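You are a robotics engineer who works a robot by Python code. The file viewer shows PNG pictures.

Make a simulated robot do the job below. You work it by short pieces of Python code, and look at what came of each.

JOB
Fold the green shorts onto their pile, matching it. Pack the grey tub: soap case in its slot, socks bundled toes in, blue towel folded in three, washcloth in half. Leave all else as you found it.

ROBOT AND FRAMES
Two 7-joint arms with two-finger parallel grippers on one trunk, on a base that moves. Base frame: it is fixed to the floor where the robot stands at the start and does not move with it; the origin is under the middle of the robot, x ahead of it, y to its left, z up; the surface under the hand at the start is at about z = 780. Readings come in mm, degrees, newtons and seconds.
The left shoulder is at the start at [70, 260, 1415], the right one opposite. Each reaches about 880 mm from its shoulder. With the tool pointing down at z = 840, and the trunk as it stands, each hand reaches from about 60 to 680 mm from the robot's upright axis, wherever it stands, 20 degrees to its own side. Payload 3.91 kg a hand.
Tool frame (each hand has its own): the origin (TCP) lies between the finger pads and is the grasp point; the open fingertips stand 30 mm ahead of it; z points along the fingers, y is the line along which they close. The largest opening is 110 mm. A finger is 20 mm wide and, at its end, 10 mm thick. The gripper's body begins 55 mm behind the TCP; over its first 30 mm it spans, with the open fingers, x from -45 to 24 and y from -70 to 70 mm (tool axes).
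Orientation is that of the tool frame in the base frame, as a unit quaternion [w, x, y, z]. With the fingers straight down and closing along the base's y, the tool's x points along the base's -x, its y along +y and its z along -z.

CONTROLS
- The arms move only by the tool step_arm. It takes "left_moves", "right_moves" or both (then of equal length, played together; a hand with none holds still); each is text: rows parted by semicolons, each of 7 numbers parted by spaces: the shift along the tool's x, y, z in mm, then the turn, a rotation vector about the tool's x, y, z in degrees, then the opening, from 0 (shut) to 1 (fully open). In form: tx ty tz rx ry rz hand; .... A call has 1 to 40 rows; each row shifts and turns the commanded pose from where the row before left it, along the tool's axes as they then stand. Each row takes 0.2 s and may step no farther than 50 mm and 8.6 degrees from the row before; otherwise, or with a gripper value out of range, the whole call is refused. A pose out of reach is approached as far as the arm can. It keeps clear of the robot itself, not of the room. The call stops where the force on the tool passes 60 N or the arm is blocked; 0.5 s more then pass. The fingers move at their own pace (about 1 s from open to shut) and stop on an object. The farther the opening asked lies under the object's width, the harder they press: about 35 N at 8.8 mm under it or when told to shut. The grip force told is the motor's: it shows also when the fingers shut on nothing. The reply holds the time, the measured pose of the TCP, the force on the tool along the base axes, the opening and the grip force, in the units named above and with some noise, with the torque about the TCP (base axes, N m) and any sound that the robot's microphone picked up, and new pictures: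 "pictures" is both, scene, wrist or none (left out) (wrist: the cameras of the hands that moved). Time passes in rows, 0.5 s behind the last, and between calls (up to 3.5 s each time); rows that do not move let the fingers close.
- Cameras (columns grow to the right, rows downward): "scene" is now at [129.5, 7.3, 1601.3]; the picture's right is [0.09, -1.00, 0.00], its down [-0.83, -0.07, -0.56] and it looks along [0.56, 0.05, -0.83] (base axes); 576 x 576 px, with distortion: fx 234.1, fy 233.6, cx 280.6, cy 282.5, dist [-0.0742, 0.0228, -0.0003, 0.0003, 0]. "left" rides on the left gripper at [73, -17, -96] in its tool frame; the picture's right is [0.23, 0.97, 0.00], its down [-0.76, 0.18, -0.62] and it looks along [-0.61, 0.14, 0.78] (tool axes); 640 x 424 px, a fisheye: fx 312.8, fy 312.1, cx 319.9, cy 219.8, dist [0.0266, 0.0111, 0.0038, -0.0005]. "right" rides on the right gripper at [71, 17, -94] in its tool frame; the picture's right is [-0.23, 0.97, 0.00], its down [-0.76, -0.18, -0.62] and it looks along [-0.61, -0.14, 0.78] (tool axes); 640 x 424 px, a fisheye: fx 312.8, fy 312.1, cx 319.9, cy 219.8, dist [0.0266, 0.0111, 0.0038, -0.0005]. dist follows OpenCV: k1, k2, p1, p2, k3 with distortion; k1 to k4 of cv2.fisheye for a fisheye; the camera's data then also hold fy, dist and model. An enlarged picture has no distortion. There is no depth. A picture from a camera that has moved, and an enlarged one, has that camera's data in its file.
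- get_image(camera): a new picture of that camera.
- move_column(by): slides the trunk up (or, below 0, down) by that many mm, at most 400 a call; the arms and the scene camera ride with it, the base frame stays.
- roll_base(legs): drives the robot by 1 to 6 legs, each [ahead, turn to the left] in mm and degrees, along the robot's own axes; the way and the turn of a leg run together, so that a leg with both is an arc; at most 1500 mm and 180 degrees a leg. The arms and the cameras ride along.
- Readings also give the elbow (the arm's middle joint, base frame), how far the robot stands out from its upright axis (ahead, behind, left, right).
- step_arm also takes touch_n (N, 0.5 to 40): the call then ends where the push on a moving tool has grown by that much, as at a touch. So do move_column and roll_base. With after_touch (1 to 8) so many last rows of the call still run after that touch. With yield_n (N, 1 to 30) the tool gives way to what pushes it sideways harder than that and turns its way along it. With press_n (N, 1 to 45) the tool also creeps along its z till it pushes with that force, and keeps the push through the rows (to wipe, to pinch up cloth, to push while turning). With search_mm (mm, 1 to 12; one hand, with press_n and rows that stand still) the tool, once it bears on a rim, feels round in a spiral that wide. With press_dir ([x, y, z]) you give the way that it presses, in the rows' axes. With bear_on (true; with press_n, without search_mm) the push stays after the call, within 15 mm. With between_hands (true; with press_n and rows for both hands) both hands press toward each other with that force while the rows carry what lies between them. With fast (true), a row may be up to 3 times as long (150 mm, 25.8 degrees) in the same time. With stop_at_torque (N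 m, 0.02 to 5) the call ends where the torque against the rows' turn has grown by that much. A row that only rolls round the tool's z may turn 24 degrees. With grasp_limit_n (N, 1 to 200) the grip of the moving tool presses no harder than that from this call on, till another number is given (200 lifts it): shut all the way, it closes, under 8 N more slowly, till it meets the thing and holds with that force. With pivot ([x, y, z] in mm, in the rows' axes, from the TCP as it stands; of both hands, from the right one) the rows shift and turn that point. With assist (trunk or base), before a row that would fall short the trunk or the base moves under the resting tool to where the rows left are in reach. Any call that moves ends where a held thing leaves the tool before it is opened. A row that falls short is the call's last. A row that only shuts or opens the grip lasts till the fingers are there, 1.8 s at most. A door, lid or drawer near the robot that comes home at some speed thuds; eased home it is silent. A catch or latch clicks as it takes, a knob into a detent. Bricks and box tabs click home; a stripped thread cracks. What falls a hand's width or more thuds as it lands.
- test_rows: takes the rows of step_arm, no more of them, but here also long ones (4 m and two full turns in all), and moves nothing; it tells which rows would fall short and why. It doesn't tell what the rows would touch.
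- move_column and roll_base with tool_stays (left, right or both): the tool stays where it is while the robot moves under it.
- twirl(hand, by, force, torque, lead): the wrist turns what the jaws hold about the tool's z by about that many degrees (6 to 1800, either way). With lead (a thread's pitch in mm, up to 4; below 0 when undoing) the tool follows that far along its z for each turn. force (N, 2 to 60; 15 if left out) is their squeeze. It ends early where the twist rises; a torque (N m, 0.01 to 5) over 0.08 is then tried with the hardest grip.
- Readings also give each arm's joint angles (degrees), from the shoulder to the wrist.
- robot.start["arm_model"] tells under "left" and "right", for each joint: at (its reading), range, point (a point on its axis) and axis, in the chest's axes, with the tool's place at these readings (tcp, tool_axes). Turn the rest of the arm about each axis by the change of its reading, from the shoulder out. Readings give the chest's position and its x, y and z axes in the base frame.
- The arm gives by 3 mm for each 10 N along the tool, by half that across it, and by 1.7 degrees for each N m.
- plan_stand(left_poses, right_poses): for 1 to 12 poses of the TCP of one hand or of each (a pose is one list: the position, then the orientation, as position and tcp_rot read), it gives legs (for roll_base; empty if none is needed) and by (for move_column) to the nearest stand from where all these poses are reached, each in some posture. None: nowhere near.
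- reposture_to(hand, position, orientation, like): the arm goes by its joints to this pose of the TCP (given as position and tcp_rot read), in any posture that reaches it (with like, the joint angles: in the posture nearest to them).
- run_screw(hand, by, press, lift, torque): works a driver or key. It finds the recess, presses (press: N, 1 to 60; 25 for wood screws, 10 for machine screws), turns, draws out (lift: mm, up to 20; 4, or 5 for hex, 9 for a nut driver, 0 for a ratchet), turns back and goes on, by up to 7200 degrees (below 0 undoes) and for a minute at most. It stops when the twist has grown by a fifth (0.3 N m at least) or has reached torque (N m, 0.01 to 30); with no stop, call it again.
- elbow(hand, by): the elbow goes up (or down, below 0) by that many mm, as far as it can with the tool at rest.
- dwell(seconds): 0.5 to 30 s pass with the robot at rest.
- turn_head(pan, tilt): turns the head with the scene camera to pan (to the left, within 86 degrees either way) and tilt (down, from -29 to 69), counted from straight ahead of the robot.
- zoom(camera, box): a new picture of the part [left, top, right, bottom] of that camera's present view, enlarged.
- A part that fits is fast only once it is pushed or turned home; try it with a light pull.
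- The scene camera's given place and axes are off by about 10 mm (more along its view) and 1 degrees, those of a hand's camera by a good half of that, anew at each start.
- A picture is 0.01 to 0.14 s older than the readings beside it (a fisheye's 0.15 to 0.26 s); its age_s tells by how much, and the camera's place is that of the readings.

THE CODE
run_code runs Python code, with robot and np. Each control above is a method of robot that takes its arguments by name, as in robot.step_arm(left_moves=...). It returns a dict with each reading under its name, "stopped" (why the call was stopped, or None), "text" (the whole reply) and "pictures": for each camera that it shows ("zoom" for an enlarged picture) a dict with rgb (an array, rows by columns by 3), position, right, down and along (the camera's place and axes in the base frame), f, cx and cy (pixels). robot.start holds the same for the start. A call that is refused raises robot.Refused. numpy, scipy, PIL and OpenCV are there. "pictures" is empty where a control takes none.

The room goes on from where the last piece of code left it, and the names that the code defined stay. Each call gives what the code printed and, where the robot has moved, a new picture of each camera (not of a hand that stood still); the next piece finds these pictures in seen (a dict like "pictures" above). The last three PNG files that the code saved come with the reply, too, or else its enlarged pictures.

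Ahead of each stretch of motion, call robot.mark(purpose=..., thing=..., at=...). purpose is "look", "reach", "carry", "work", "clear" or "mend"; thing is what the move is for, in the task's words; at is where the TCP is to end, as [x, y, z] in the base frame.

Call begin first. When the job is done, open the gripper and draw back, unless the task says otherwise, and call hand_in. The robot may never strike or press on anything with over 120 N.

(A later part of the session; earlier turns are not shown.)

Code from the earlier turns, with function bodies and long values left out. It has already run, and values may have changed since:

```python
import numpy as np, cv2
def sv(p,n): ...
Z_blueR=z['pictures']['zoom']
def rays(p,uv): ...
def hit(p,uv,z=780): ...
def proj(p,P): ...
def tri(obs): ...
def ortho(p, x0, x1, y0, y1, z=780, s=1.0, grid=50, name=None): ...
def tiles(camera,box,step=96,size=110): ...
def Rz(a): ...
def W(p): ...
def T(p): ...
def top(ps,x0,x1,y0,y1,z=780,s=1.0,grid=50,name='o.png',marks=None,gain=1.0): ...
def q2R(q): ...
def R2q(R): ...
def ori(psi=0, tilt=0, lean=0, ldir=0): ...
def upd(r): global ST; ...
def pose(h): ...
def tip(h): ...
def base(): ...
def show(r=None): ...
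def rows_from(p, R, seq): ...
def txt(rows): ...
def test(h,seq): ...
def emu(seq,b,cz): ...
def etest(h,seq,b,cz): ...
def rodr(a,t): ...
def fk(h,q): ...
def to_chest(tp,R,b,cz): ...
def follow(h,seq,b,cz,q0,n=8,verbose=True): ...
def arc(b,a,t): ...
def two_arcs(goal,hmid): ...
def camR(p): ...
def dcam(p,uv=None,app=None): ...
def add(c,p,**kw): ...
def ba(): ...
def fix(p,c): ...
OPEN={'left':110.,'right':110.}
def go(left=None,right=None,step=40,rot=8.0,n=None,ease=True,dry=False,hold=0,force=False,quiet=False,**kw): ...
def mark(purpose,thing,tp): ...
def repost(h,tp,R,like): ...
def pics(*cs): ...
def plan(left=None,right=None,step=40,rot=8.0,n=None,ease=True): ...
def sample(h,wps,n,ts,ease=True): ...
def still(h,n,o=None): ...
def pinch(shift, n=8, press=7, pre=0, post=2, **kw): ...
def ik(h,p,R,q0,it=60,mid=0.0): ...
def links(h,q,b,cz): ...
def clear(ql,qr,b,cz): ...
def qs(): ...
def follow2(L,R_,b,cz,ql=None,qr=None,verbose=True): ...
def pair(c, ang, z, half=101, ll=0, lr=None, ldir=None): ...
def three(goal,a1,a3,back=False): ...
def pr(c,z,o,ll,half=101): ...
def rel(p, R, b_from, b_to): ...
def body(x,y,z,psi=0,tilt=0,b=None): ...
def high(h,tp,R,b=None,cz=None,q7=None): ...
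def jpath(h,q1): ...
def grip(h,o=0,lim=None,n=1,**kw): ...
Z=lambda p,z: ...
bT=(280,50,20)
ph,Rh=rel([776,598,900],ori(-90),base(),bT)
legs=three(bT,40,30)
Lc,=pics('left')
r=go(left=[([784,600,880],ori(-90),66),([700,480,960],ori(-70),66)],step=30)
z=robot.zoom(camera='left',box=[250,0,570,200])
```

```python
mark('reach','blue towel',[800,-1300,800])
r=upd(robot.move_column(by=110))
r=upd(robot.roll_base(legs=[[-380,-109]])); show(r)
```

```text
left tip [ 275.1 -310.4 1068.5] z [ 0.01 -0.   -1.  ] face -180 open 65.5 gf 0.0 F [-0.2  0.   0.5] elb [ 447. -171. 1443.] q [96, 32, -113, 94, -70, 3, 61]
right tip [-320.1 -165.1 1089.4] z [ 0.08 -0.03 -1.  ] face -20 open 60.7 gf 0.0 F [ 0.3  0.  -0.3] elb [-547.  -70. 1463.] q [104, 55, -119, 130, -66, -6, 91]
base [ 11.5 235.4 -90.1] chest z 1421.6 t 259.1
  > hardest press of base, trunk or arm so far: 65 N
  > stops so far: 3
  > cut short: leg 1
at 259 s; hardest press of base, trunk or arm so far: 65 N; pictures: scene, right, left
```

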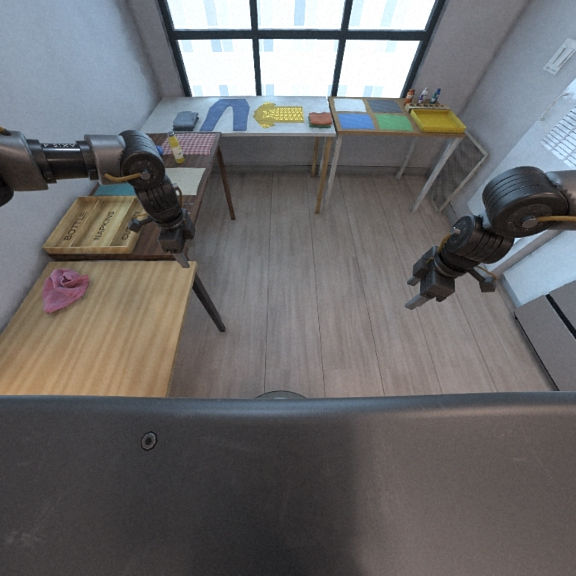

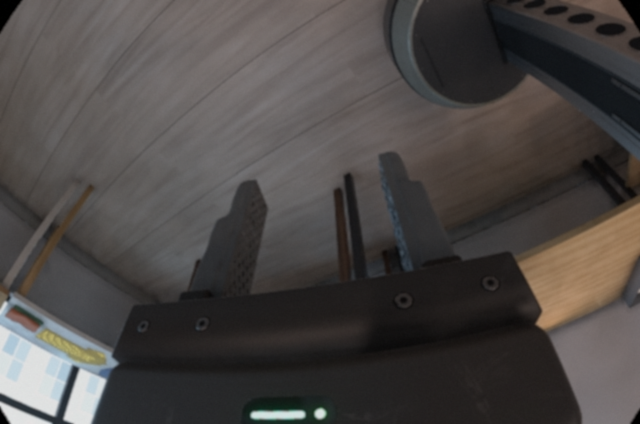

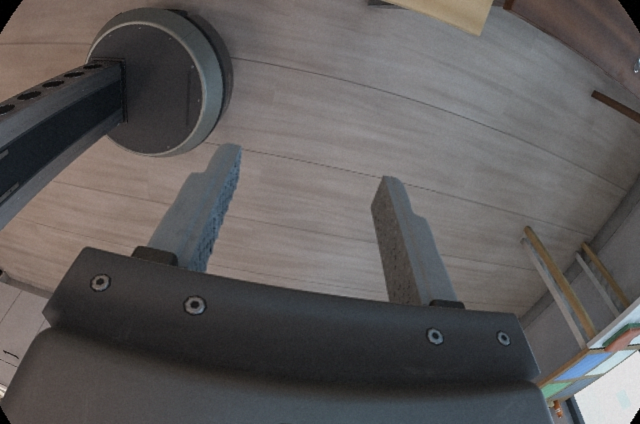

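```python
r=upd(robot.roll_base(legs=[[1160,0],[330,84]])); show(r)
S6=fix(seen['scene'],'scene')
z=robot.zoom(camera='scene',box=[270,180,420,330]); sv(z['pictures']['zoom'],'z1.png'); Zb=fix(z['pictures']['zoom'],'scene')
```

```text
left tip [ 772.6 -933.6 1067.7] z [-0.  0. -1.] face -95 open 65.5 gf 0.0 F [-0.2  0.   0.3] elb [ 649. -751. 1443.] q [96, 32, -113, 94, -70, 3, 61]
right tip [  573.1 -1513.3  1089.3] z [ 0.04  0.08 -1.  ] face 64 open 60.7 gf 0.1 F [0.  0.2 0.2] elb [  456. -1732.  1462.] q [104, 55, -119, 130, -66, -6, 91]
base [  204.9 -1146.3    -5.4] chest z 1421.6 t 269.3
  > hardest press of base, trunk or arm so far: 65 N
  > stops so far: 3
  > cut short: leg 2
at 269 s; hardest press of base, trunk or arm so far: 65 N; pictures: scene, right, left, z1.png
```

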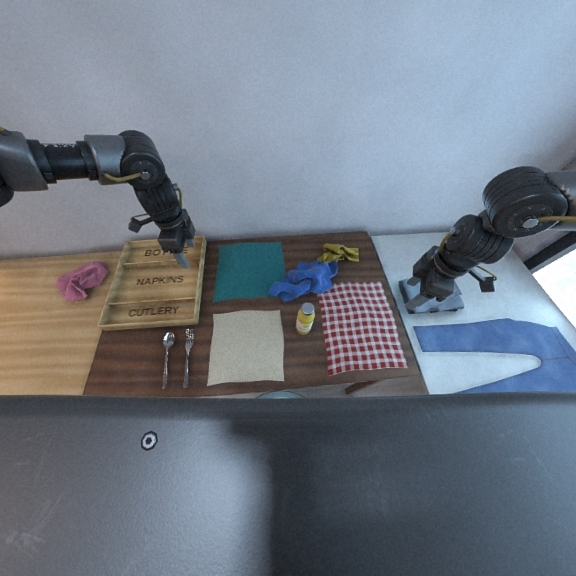

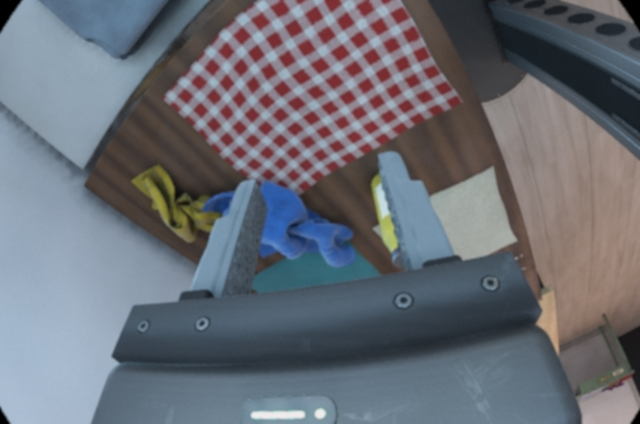

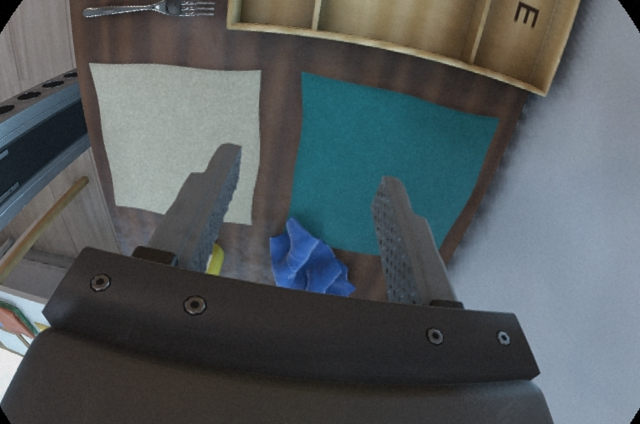

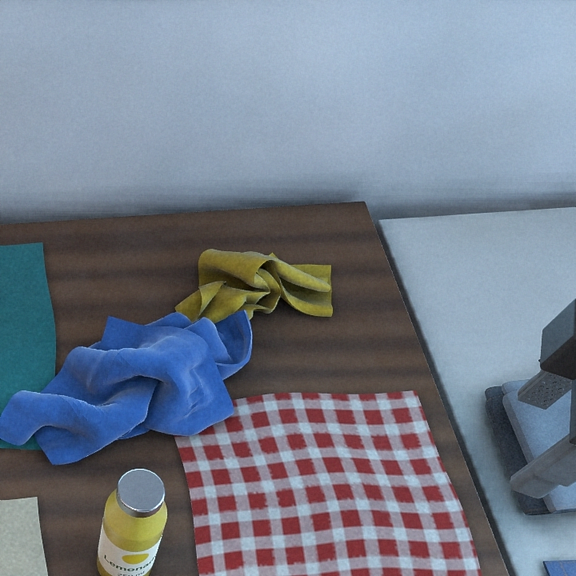

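```python
Zs=fix(robot.zoom(camera='scene',box=[262,232,346,316])['pictures']['zoom'],'scene')
Zr=fix(robot.zoom(camera='right',box=[195,135,365,305])['pictures']['zoom'],'right')
Zl=fix(robot.zoom(camera='left',box=[255,195,365,305])['pictures']['zoom'],'left')
def big(p,k=1.7): return cv2.resize(p['rgb'],None,fx=k,fy=k,interpolation=cv2.INTER_CUBIC)
sv(big(Zs,2),'z1.png'); sv(Zr,'z2.png'); sv(Zl,'z3.png')
Lc,Rc=pics('left','right')
for n,o in [('white far right',[(S6,(281,310)),(Lc,(251,224))]),('white far left',[(S6,(213,314)),(Lc,(261,70))]),('teal near left',[(S6,(214,303)),(Lc,(302,72))]),('check far right',[(S6,(380,282)),(Rc,(164,99))]),('check near left',[(S6,(329,376)),(Rc,(462,103))])]:
    X,e=tri(o); print(n,T(X).round(),e)
X,e=tri([(Zb,(140,492)),(fix(Z_blueR,'scene'),(383,199))]); print('cap',T(X).round(),e)
```

```text
white far right [ 456.  -47. 1814.] [502.2, 502.2]
white far left [  587. -1017.  -486.] [209.9, 209.9]
teal near left [  748. -1216.  -912.] [88.6, 88.6]
check far right [  24. -914. 1246.] [771.1, 771.1]
check near left [-135. -280. -781.] [321.8, 321.8]
cap [  619. -1270.   962.] [0.2, 0.2]
at 269 s; hardest press of base, trunk or arm so far: 65 N; pictures: z1.png, z2.png, z3.png
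```

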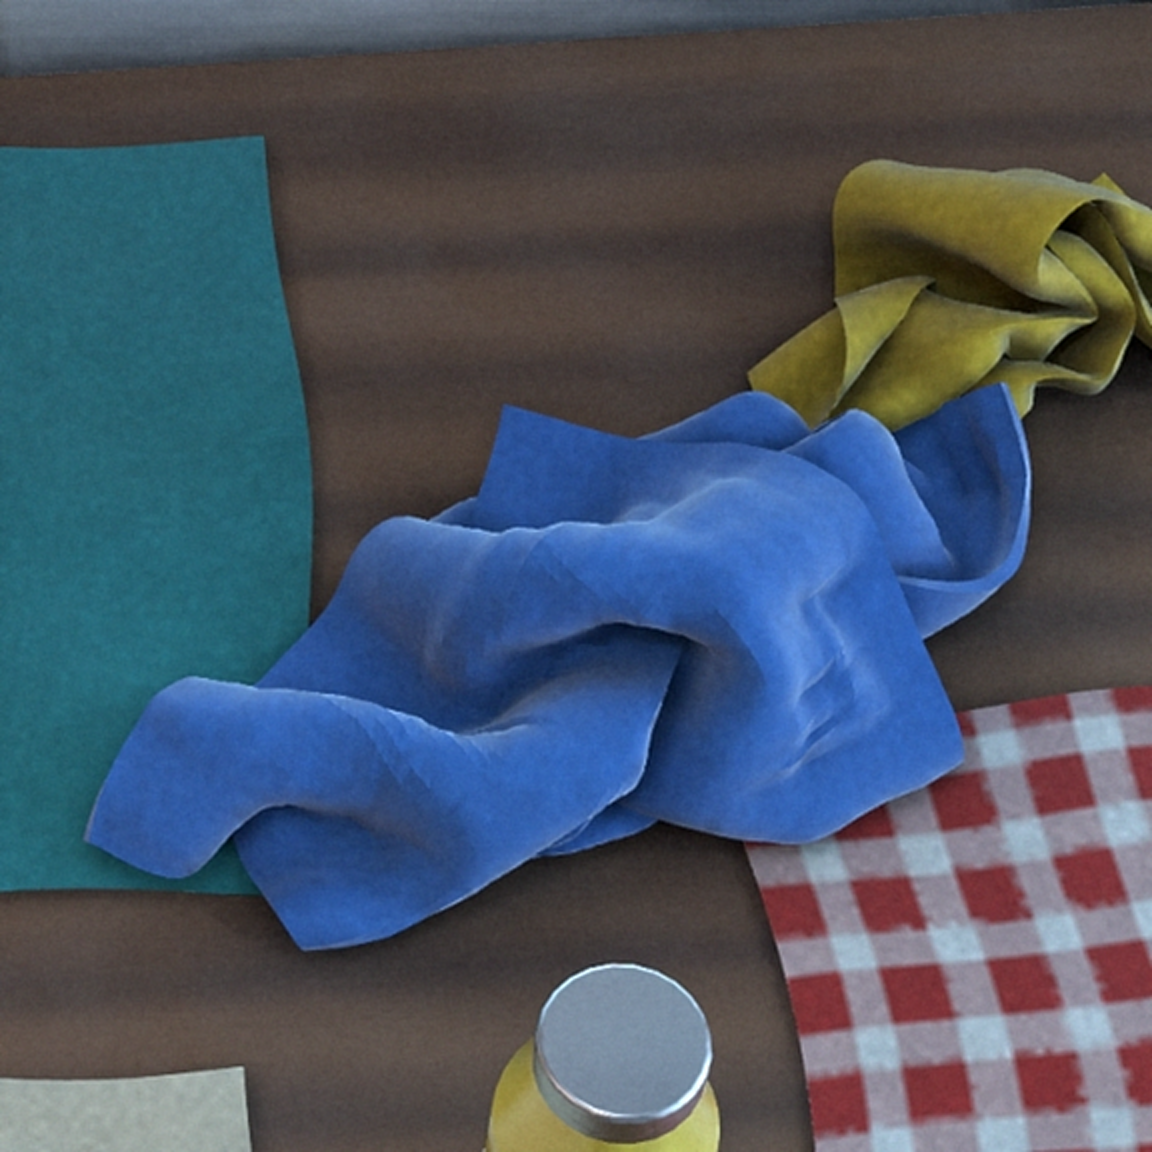

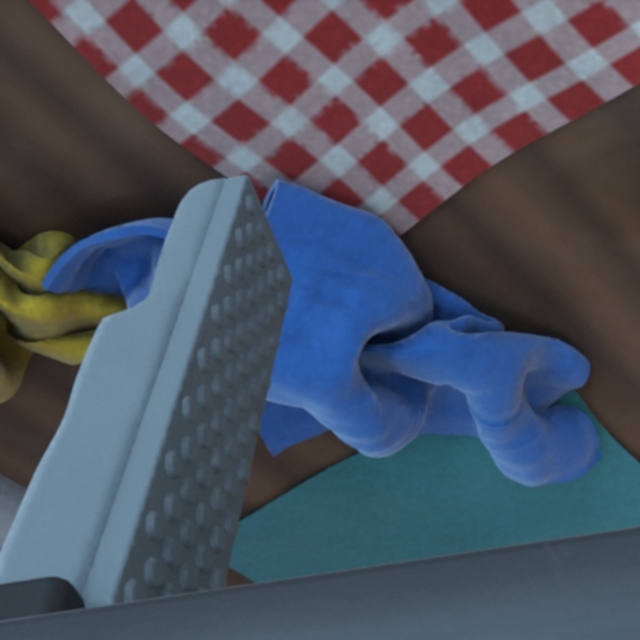

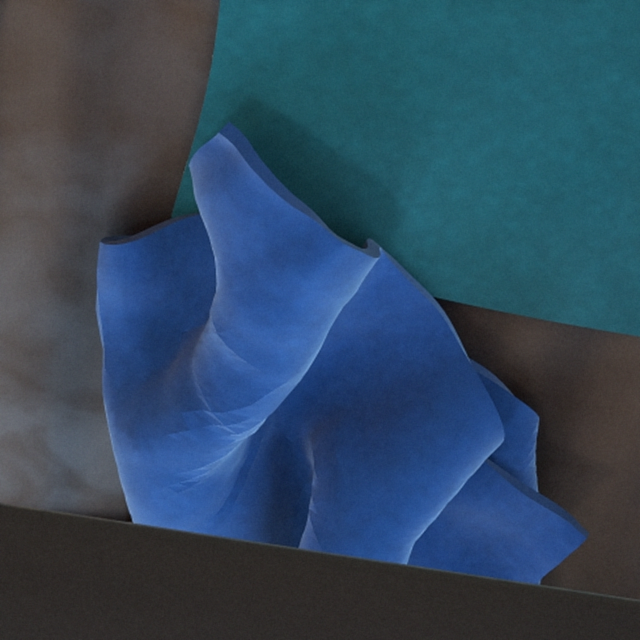

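```python
S6,=pics('scene')
for n,o in [('white far right',[(S6,(281,310)),(Lc,(251,224))]),('white far left',[(S6,(213,314)),(Lc,(261,70))]),('teal near left',[(S6,(214,303)),(Lc,(302,72))]),('check far right',[(S6,(380,282)),(Rc,(164,99))]),('check near left',[(S6,(329,376)),(Rc,(462,103))])]:
    X,e=tri(o); print(n,T(X).round(),e)
h=lambda a:(a[0]/2,a[1]/2)
for n,o in [('a',[(Zs,h((87,838))),(Zl,(225,128)),(Zr,(601,458))]),('b',[(Zs,h((303,948))),(Zl,(100,243)),(Zr,(589,372))]),('c',[(Zs,h((504,406))),(Zl,(587,537)),(Zr,(272,455))]),('d',[(Zs,h((1003,383))),(Zr,(42,287))]),('e',[(Zs,h((964,763))),(Zr,(276,180))]),('hump1',[(Zs,h((190,678))),(Zl,(374,245))]),('hump2',[(Zs,h((400,519))),(Zl,(503,440))])]:
    X,e=tri(o); print(n,T(X).round(),e)
TP0=fix(tiles('scene',[200,225,430,395]),'scene')
top(TP0,400,1130,-1700,-900,z=778,s=1.4,grid=50,name='o.png');
```

```text
white far right [  697. -1197.   793.] [2.7, 2.7]
white far left [ 704. -943.  798.] [1.5, 1.5]
teal near left [ 755. -942.  788.] [1.5, 1.5]
check far right [  778. -1610.   803.] [1.4, 1.4]
check near left [  446. -1329.   802.] [2.1, 2.1]
a [  764. -1155.   816.] [1.7, 1.2, 1.1]
b [  730. -1211.   806.] [3.4, 2.0, 3.0]
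c [  891. -1290.   831.] [1.7, 1.1, 1.3]
d [  885. -1444.   830.] [0.6, 0.6]
e [  767. -1409.   811.] [0.9, 0.9]
hump1 [  811. -1189.   818.] [1.7, 1.7]
hump2 [  858. -1257.   823.] [0.3, 0.3]
at 269 s; hardest press of base, trunk or arm so far: 65 N; pictures: o.png
```

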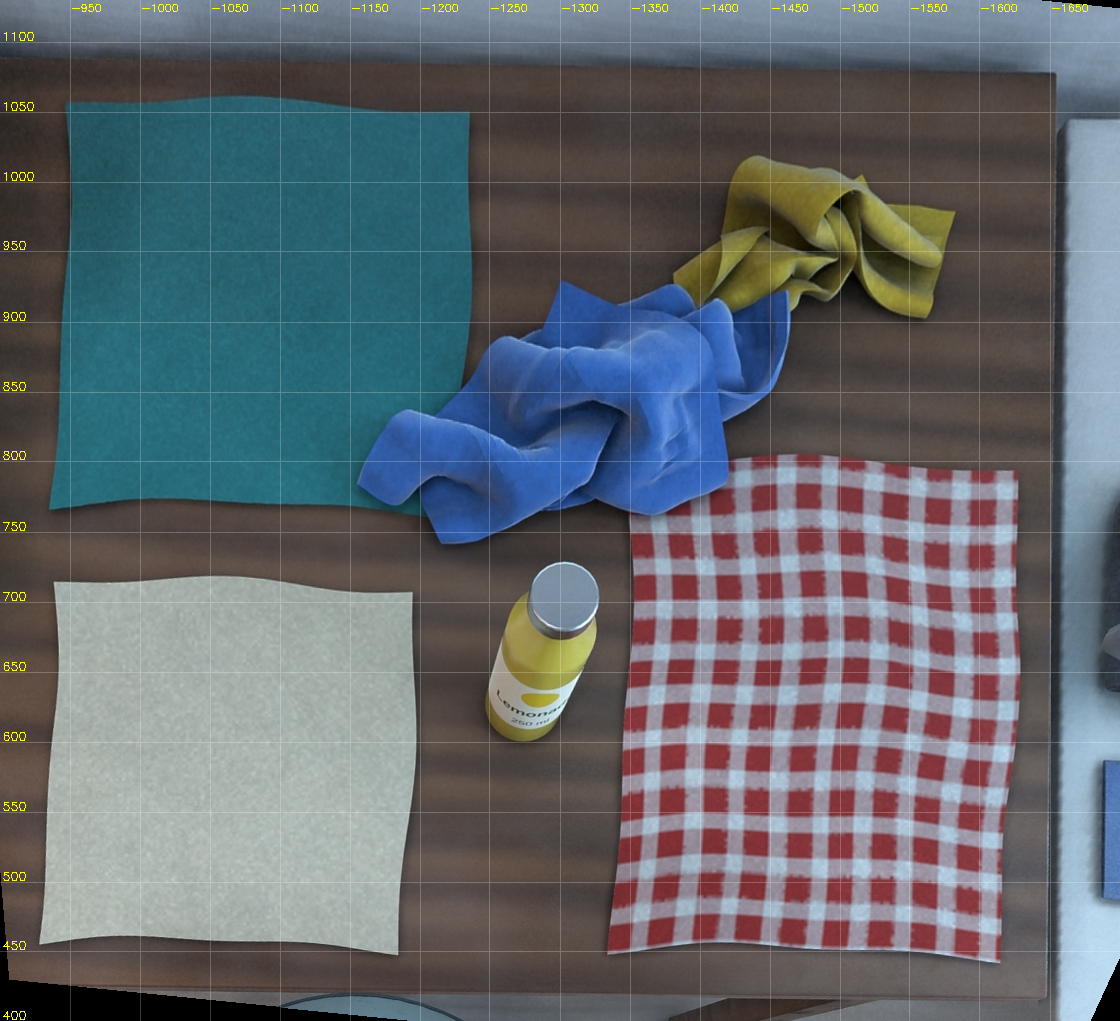

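```python
r=upd(robot.roll_base(legs=[[100,0]]))
L=[([800,-1130,950],ori(-82),62),([768,-1175,865],ori(-80),62)]
R_=[([800,-1420,1040],ori(135),55),([875,-1297,875],ori(200,0,6,0),52)]
follow2(L,R_,base(),1421)
r=go(left=L,right=R_,step=40)
Zl2=fix(robot.zoom(camera='left',box=[200,20,440,260])['pictures']['zoom'],'left'); sv(Zl2,'z1.png')
Zr2=fix(robot.zoom(camera='right',box=[200,20,440,260])['pictures']['zoom'],'right'); sv(Zr2,'z2.png')
```

```text
[  800 -1130   950] [  800 -1420  1040] err 0 0 clear 290 [  79    8 -109   84  -68   -9   90] [  91   28 -110   98  -70   -2   19]
   [  768 -1175   865] [  875 -1297   875] err 0 0 clear 147 [  67    0 -108   70  -65  -16   86] [  70    3 -109   54  -58  -10  -63]
left tip [  767.  -1174.3   865.3] z [ 0.  0. -1.] face -80 open 62.5 gf 0.0 F [ 0.1 -0.2  0.9] elb [ 744. -974. 1278.] q [70, -1, -115, 73, -61, -13, 90]
right tip [  873.8 -1296.6   875.6] z [ 0.11 -0.   -0.99] face -160 open 51.7 gf 0.0 F [-0.  -0.1 -0.2] elb [  713. -1436.  1308.] q [75, 1, -124, 59, -50, -2, -51]
base [  302.7 -1155.7    -5.4] chest z 1422.2 t 276.1
  > left joints allow a turn about the tool's z of: [280.0, -100.0]
  > right joints allow a turn about the tool's z of: [360.0, -130.0]
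  > hardest press of base, trunk or arm so far: 65 N
  > stops so far: 3
at 276 s; hardest press of base, trunk or arm so far: 65 N; pictures: scene, right, left, z1.png, z2.png
```

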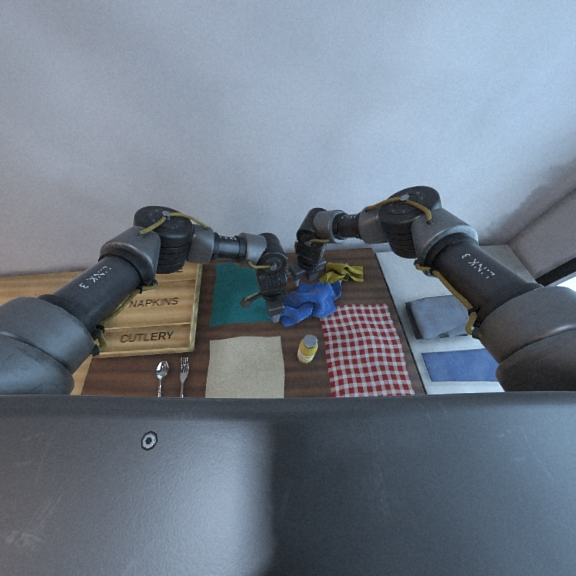

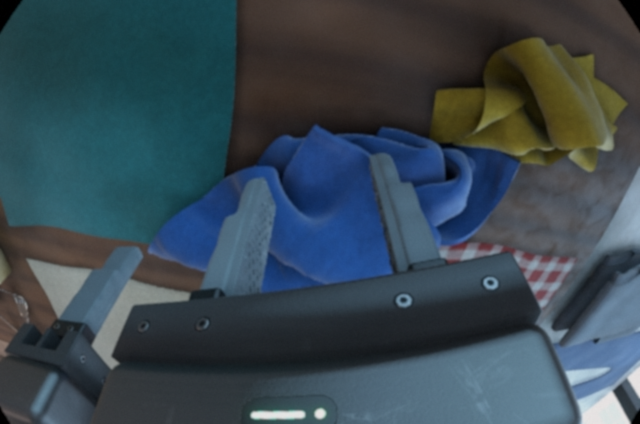

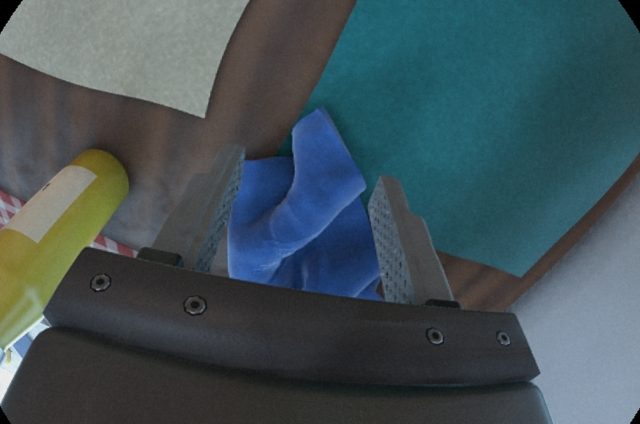

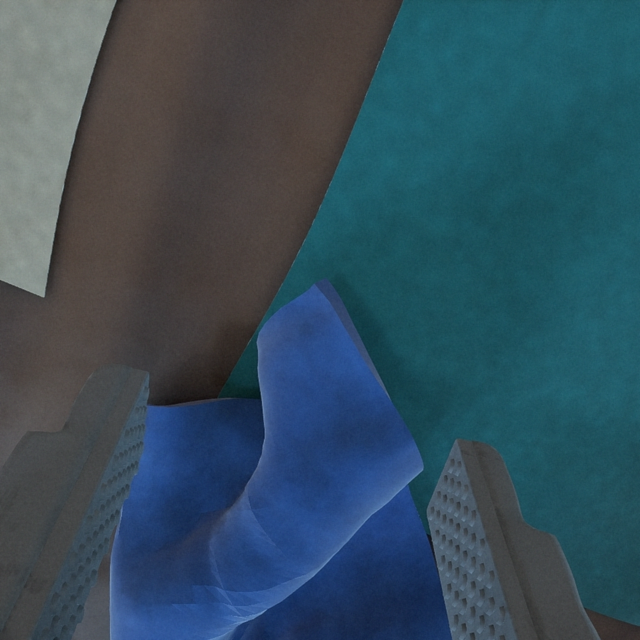

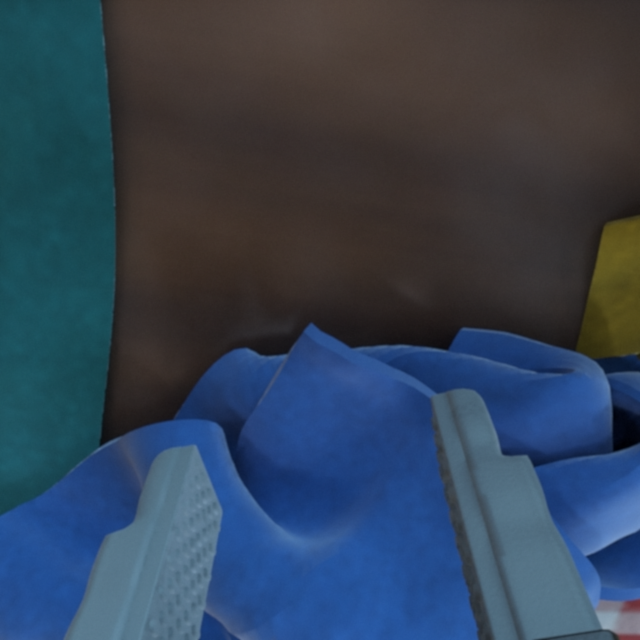

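```python
Lc2,Rc2=pics('left','right')
for n,o in [('a',[(Zs,h((87,838))),(Zl,(225,128)),(Zl2,(324,281)),(Rc2,(148,252))]),('a left',[(Zs,h((185,877))),(Zl,(190,165)),(Zl2,(258,335))]),('hump1',[(Zs,h((190,678))),(Zl,(374,245)),(Zl2,(423,467))]),('c',[(Zs,h((504,406))),(Zl,(587,537)),(Zr2,(309,323))]),('valley',[(Zs,h((470,525))),(Zr2,(238,455))]),('white',[(S6,(281,310)),(Zl2,(45,296))]),('teal far right',[(S6,(283,241)),(Lc2,(521,277))]),('low',[(Zs,h((430,520))),(Zr2,(243,348))])]:
    X,e=tri(o); print(n,T(X).round(),e)
```

```text
a [  764. -1154.   816.] [2.4, 1.3, 1.4, 1.6]
a left [  756. -1182.   799.] [1.9, 1.6, 1.2]
hump1 [  811. -1190.   819.] [0.6, 2.7, 2.2]
c [  892. -1292.   829.] [0.7, 0.2, 0.6]
valley [  850. -1275.   829.] [1.1, 1.1]
white [  698. -1198.   793.] [1.6, 1.6]
teal far right [ 1053. -1242.   782.] [3.8, 3.8]
low [  873. -1270.   798.] [1.4, 1.4]
at 276 s; hardest press of base, trunk or arm so far: 65 N; pictures: none, as the robot has not moved
```

```python
L=[([772,-1174,801],ori(-80),62)]
R_=[([877,-1300,812],ori(203,0,5,0),56)]
follow2(L,R_,base(),1421)
r=go(left=L,right=R_,step=12)
r=go(left=[(None,None,0)],right=[(None,None,0)],n=7,ease=False,hold=2)
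z=robot.zoom(camera='left',box=[200,40,440,280]); sv(z['pictures']['zoom'],'z1.png')
z=robot.zoom(camera='right',box=[200,40,440,280]); sv(z['pictures']['zoom'],'z2.png')
```

```text
[  772 -1174   801] [  877 -1300   812] err 0 0 clear 152 [  59   -3 -107   55  -59  -17   73] [  61   -5 -107   30  -54   -5  -80]
left tip [  771.  -1174.4   801.1] z [-0. -0. -1.] face -80 open 62.5 gf 0.1 F [-0.1 -0.1  0.5] elb [ 718. -992. 1236.] q [62, -4, -118, 58, -54, -10, 81]
right tip [  876.9 -1300.5   812. ] z [ 0.09 -0.   -1.  ] face -157 open 54.7 gf 0.1 F [0.3 0.  0.8] elb [  688. -1395.  1250.] q [66, -5, -126, 37, -47, 5, -64]
base [  302.7 -1155.7    -5.4] chest z 1422.1 t 277.9
  > left joints allow a turn about the tool's z of: [270.0, -190.0]
  > right joints allow a turn about the tool's z of: [360.0, -120.0]
  > hardest press of base, trunk or arm so far: 65 N
  > stops so far: 3
left tip [  771.8 -1174.7   801.1] z [-0. -0. -1.] face -80 open 4.1 gf 34.9 F [-0.2 -0.1  0.3] elb [ 718. -992. 1236.] q [62, -5, -118, 57, -54, -10, 81]
right tip [  876.6 -1300.    812.8] z [ 0.08 -0.   -1.  ] face -157 open 8.7 gf 25.1 F [-0.3 -0.2  1. ] elb [  688. -1393.  1251.] q [66, -5, -126, 37, -47, 5, -64]
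base [  302.7 -1155.7    -5.4] chest z 1422.1 t 290.9
  > left joints allow a turn about the tool's z of: [270.0, -190.0]
  > right joints allow a turn about the tool's z of: [360.0, -120.0]
  > hardest press of base, trunk or arm so far: 65 N
  > stops so far: 3
at 291 s; hardest press of base, trunk or arm so far: 65 N; pictures: scene, right, left, z1.png, z2.png
```

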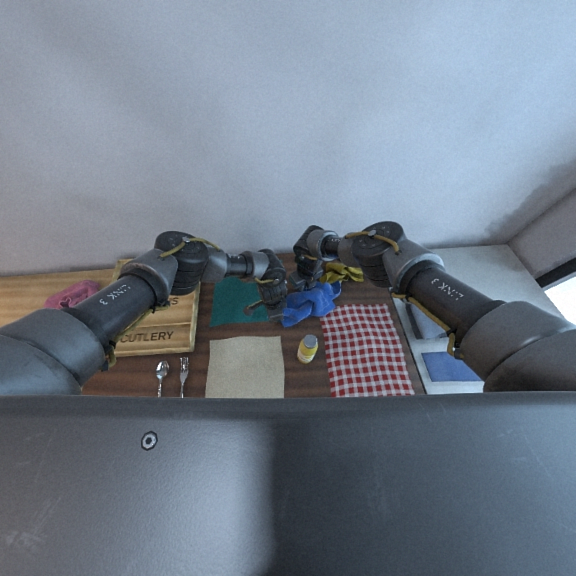

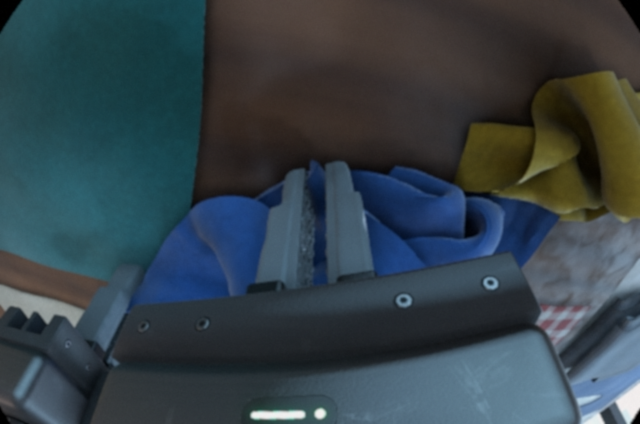

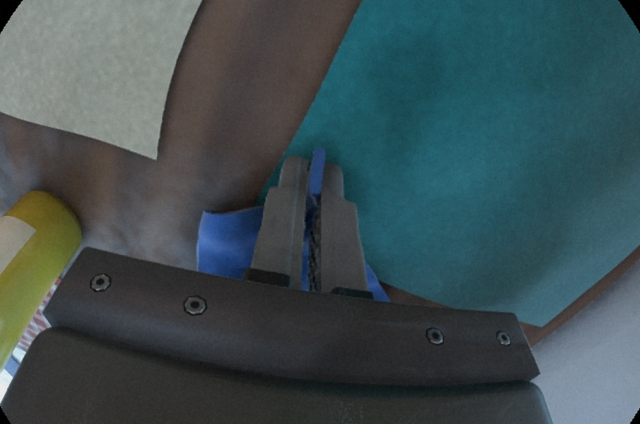

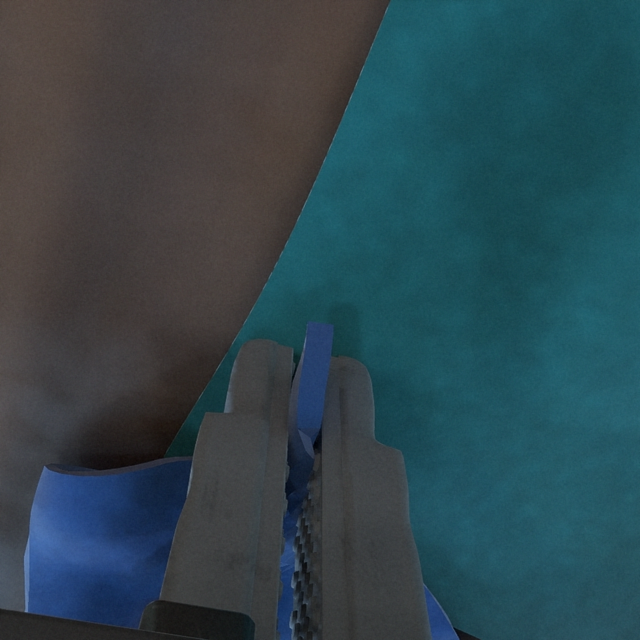

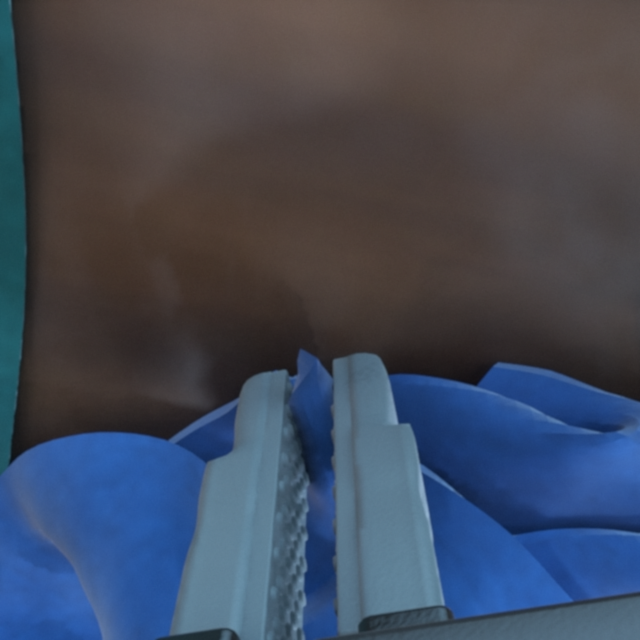

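```python
mark('carry','blue towel',[600,100,1250])
L=[([776,-1176,900],ori(-78),0),([805,-1190,1040],ori(-80),0)]
R_=[([872,-1315,910],ori(175,0,5,0),0),([835,-1400,1040],ori(105),0)]
follow2(L,R_,base(),1421)
r=go(left=L,right=R_,step=22,rot=7)
z=robot.zoom(camera='scene',box=[220,190,400,370]); sv(z['pictures']['zoom'],'z1.png')
```

```text
[  776 -1176   900] [  872 -1315   910] err 0 0 clear 158 [  71    0 -108   75  -67  -14   92] [  73    7 -107   62  -63  -10  -35]
   [  805 -1190  1040] [  835 -1400  1040] err 0 0 clear 212 [  91    0 -110   85  -70    3  101] [  90   22 -110   88  -71    1   45]
left tip [  804.9 -1192.5  1040.6] z [ 0.   -0.01 -1.  ] face -80 open 4.1 gf 35.2 F [ 0.8 -6.6  0.1] elb [ 774. -970. 1416.] q [92, 0, -110, 87, -70, 3, 102]
right tip [  834.8 -1397.5  1039.5] z [-0.    0.01 -1.  ] face -255 open 6.3 gf 16.4 F [-0.8  6.6  0.4] elb [  699. -1575.  1415.] q [92, 23, -111, 90, -70, 2, 47]
base [  302.7 -1155.7    -5.3] chest z 1415.2 t 295.2
  > left joints allow a turn about the tool's z of: [290.0, -70.0]
  > right joints allow a turn about the tool's z of: [130.0, -230.0]
  > hardest press of base, trunk or arm so far: 65 N
  > stops so far: 3
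at 295 s; hardest press of base, trunk or arm so far: 65 N; pictures: scene, right, left, z1.png
```

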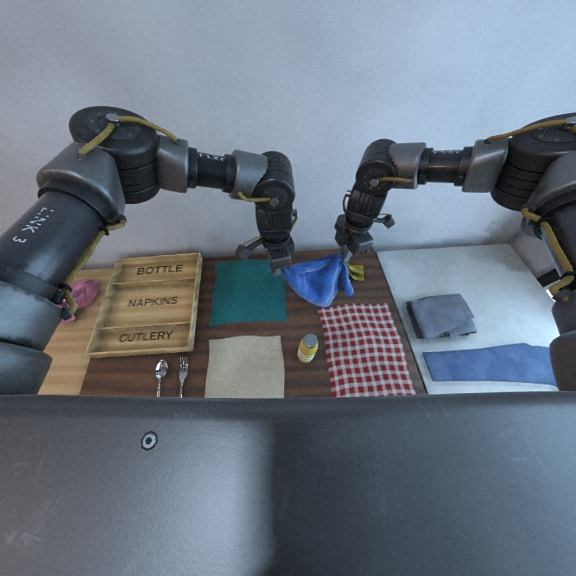

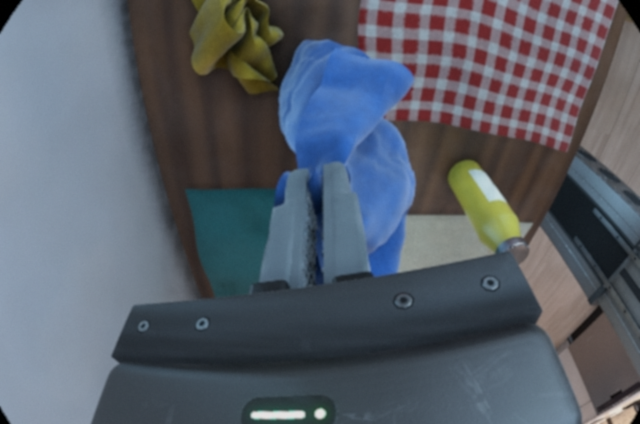

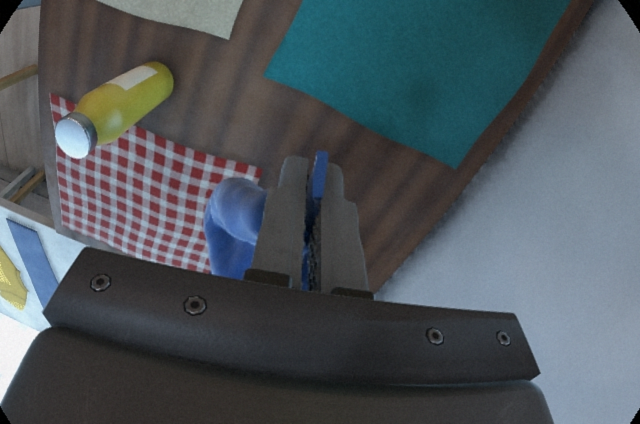

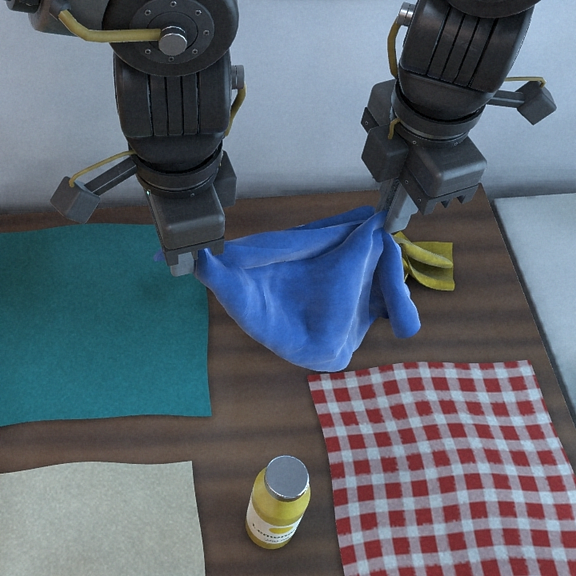

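```python
z=robot.zoom(camera='scene',box=[272,228,368,324]); sv(big(z['pictures']['zoom'],1.8),'z1.png'); Zs3=fix(z['pictures']['zoom'],'scene')
z=robot.zoom(camera='right',box=[215,25,475,285]); sv(big(z['pictures']['zoom'],1.5),'z2.png'); Zr3=fix(z['pictures']['zoom'],'right')
z=robot.zoom(camera='left',box=[190,130,360,300]); sv(z['pictures']['zoom'],'z3.png')
```

```text
at 297 s; hardest press of base, trunk or arm so far: 65 N; pictures: z1.png, z2.png, z3.png
```

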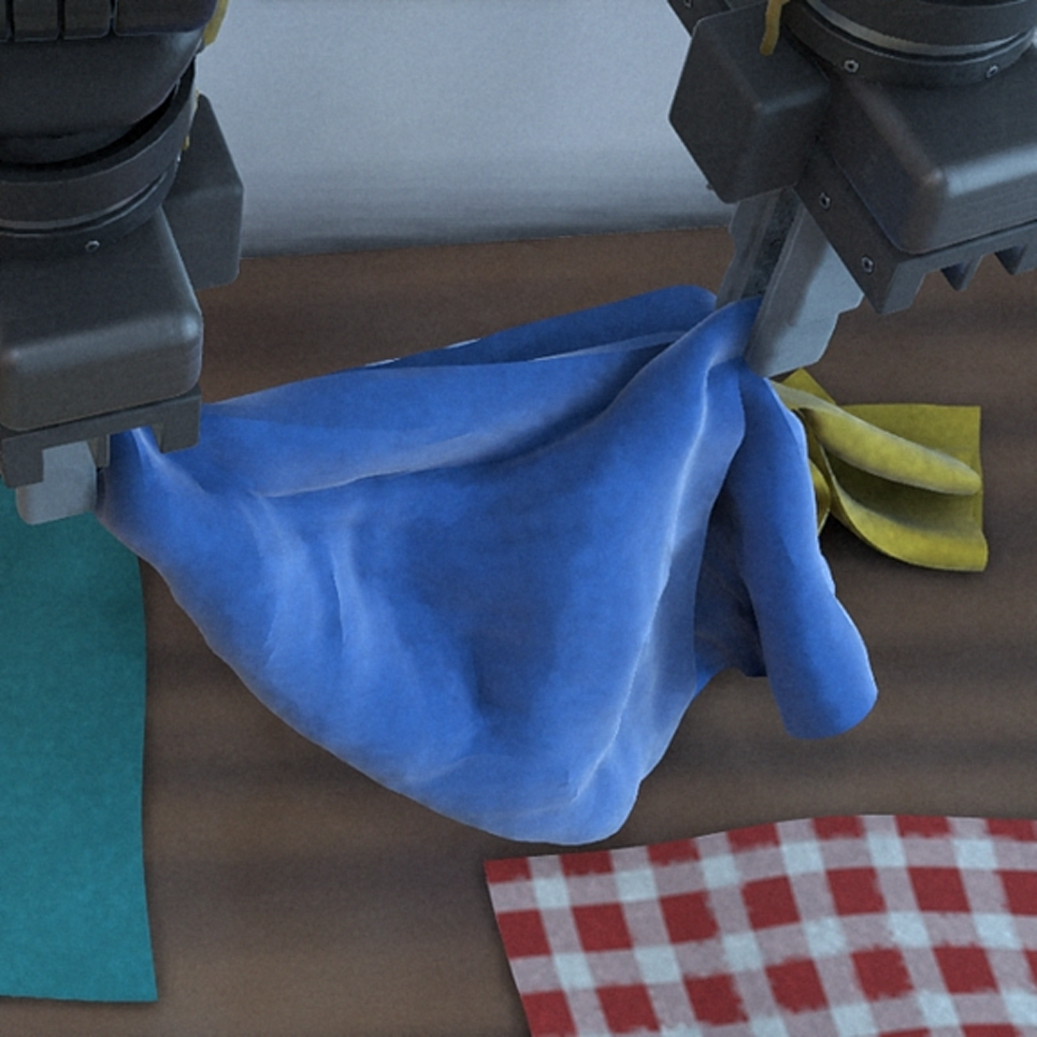

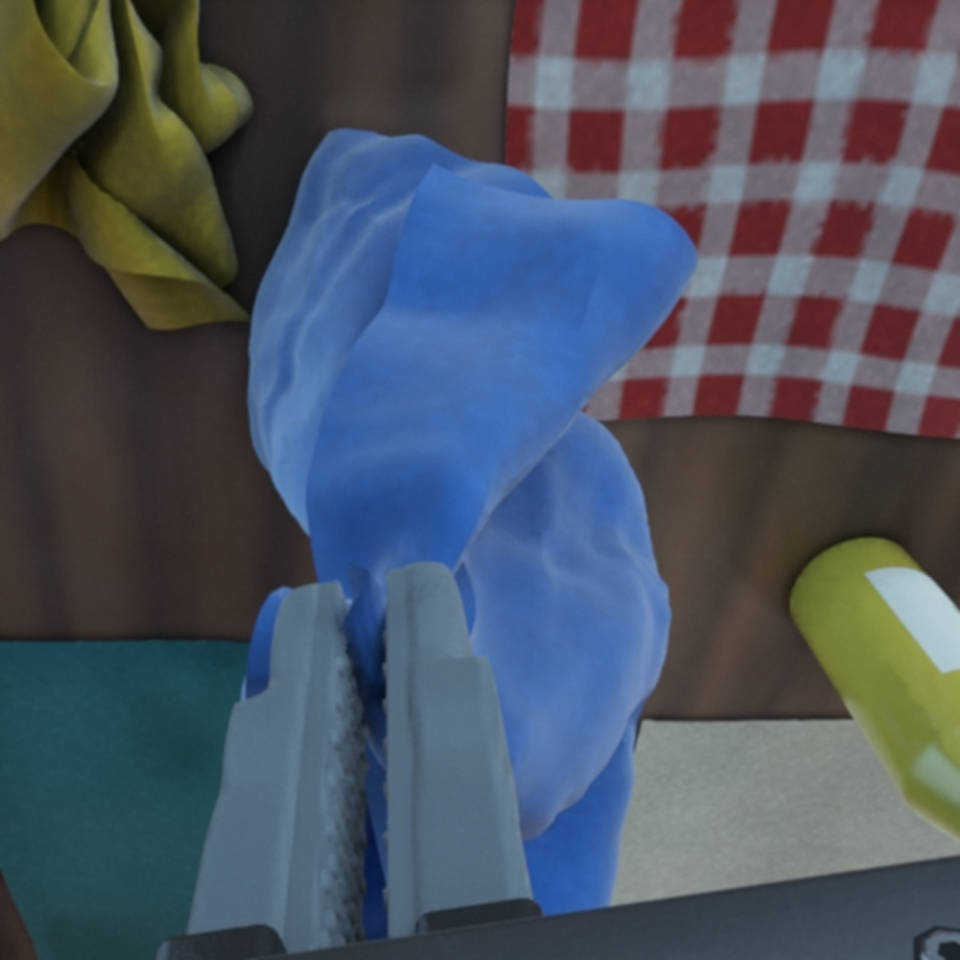

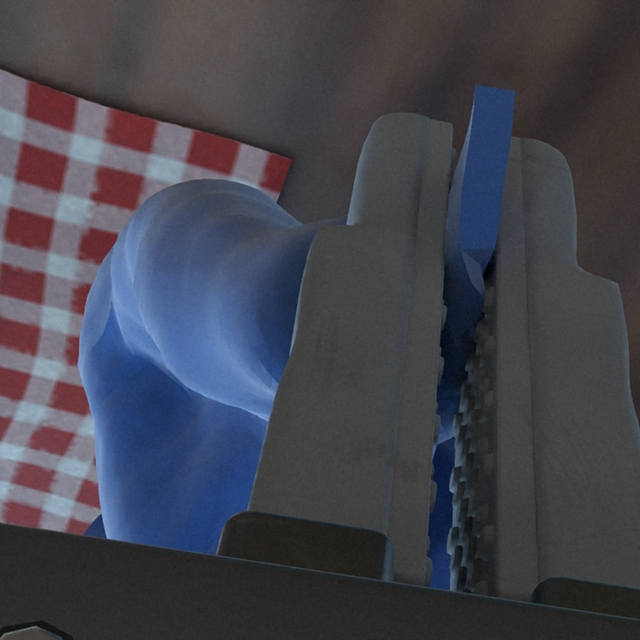

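```python
L=[([815,-1190,1130],ori(-85),0),([800,-1130,1230],ori(-92),0)]
R_=[([828,-1380,1130],ori(96),0),([785,-1315,1230],ori(86),0)]
follow2(L,R_,base(),1415)
r=go(left=L,right=R_,step=25,rot=7)
Sc,Rc,Lc=pics('scene','right','left')
z=robot.zoom(camera='scene',box=[200,150,400,350]); sv(z['pictures']['zoom'],'z1.png')
```

```text
[  815 -1190  1130] [  828 -1380  1130] err 0 0 clear 187 [ 104    0 -111   89  -70   14   99] [ 104   21 -111   96  -72   11   62]
   [  800 -1130  1230] [  785 -1315  1230] err 0 0 clear 186 [ 118    9 -110  102  -69   24   96] [ 118   15 -111  106  -70   23   88]
left tip [  800.  -1128.3  1229.9] z [-0.01  0.01 -1.  ] face -92 open 4.1 gf 35.0 F [ 0.1 -0.6  0. ] elb [ 737. -904. 1589.] q [119, 9, -112, 103, -68, 25, 96]
right tip [  784.1 -1316.7  1228.7] z [ 0.   -0.01 -1.  ] face 86 open 6.0 gf 15.9 F [ 0.1 -0.1 -0.5] elb [  675. -1522.  1586.] q [119, 15, -112, 107, -69, 23, 89]
base [  302.7 -1155.7    -5.4] chest z 1415.7 t 299.6
  > left joints allow a turn about the tool's z of: [280.0, -80.0]
  > right joints allow a turn about the tool's z of: [80.0, -270.0]
  > hardest press of base, trunk or arm so far: 65 N
  > stops so far: 3
at 300 s; hardest press of base, trunk or arm so far: 65 N; pictures: scene, right, left, z1.png
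```

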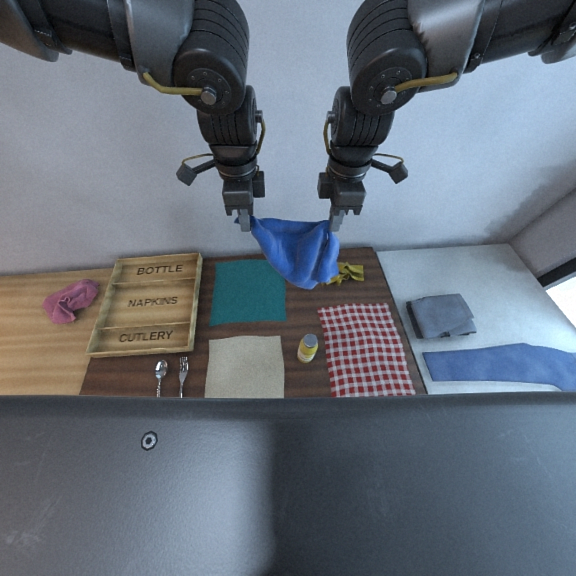

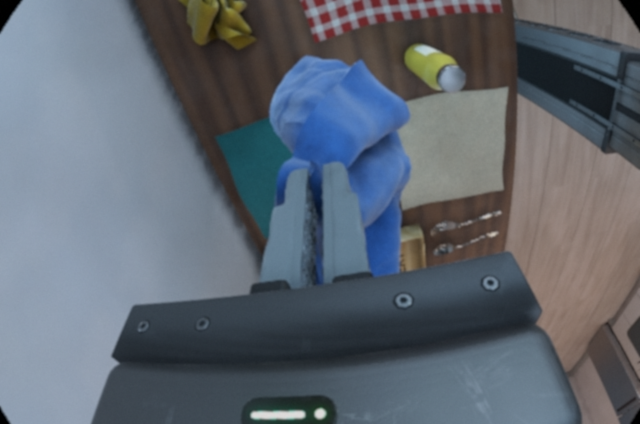

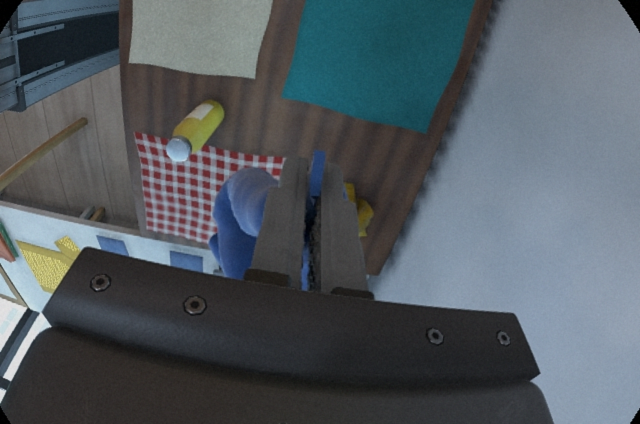

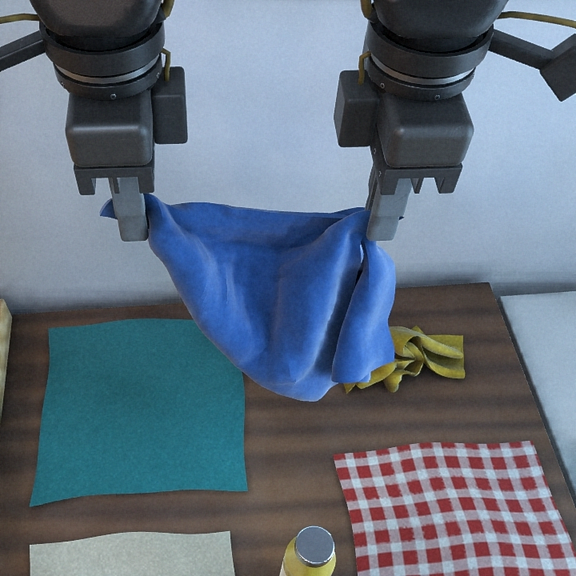

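```python
r=upd(robot.roll_base(legs=[[-290,0],[0,95],[1120,0],[210,-90]])); show(r)
```

```text
left tip [ 643.8  208.1 1229.7] z [-0.    0.01 -1.  ] face -87 open 4.0 gf 34.8 F [-0.  -0.2 -0.1] elb [ 562.  427. 1589.] q [119, 9, -111, 103, -68, 24, 96]
right tip [ 643.7   19.  1228.5] z [ 0.   -0.01 -1.  ] face -269 open 4.2 gf 35.1 F [ 0.1  0.2 -0.9] elb [ 552. -195. 1585.] q [119, 15, -112, 107, -70, 22, 89]
base [154.9 139.4  -0.6] chest z 1415.7 t 319.5
  > hardest press of base, trunk or arm so far: 65 N
  > stops so far: 3
  > cut short: leg 4
at 319 s; hardest press of base, trunk or arm so far: 65 N; pictures: scene, right, left
```

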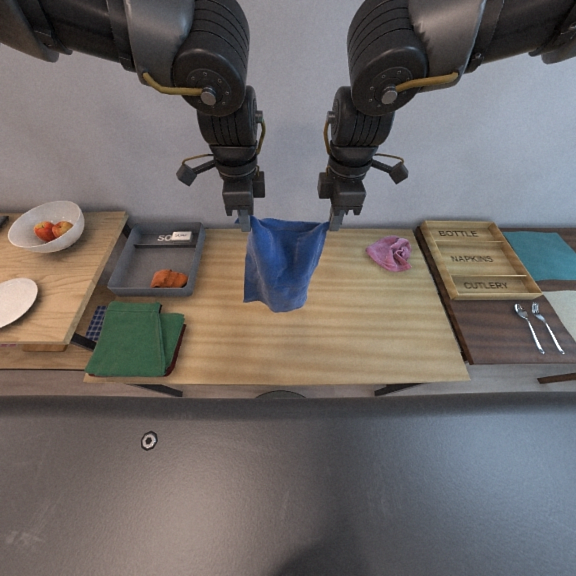

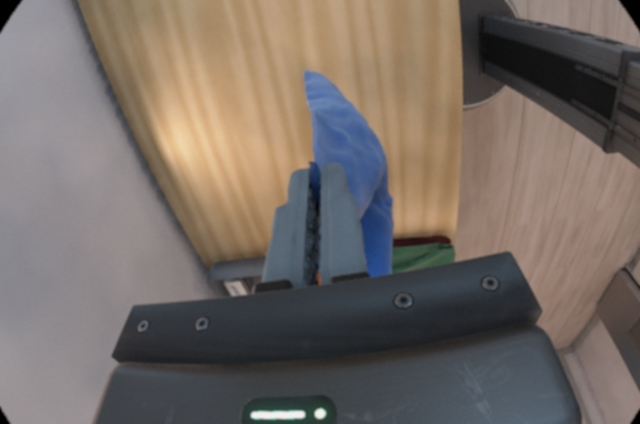

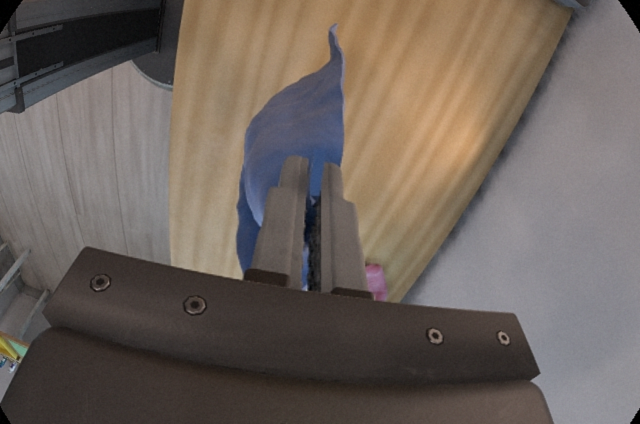

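```python
Zs4=fix(robot.zoom(camera='scene',box=[220,190,360,330])['pictures']['zoom'],'scene'); sv(big(Zs4,1.5),'z1.png')
Zl4=fix(robot.zoom(camera='left',box=[200,10,440,290])['pictures']['zoom'],'left')
Zr4=fix(robot.zoom(camera='right',box=[220,40,460,290])['pictures']['zoom'],'right')
sv(np.hstack([Zl4['rgb'],Zr4['rgb']]),'z2.png')
z=robot.zoom(camera='scene',box=[440,215,576,370]); sv(z['pictures']['zoom'],'z3.png')
```

```text
at 323 s; hardest press of base, trunk or arm so far: 65 N; pictures: z1.png, z2.png, z3.png
```

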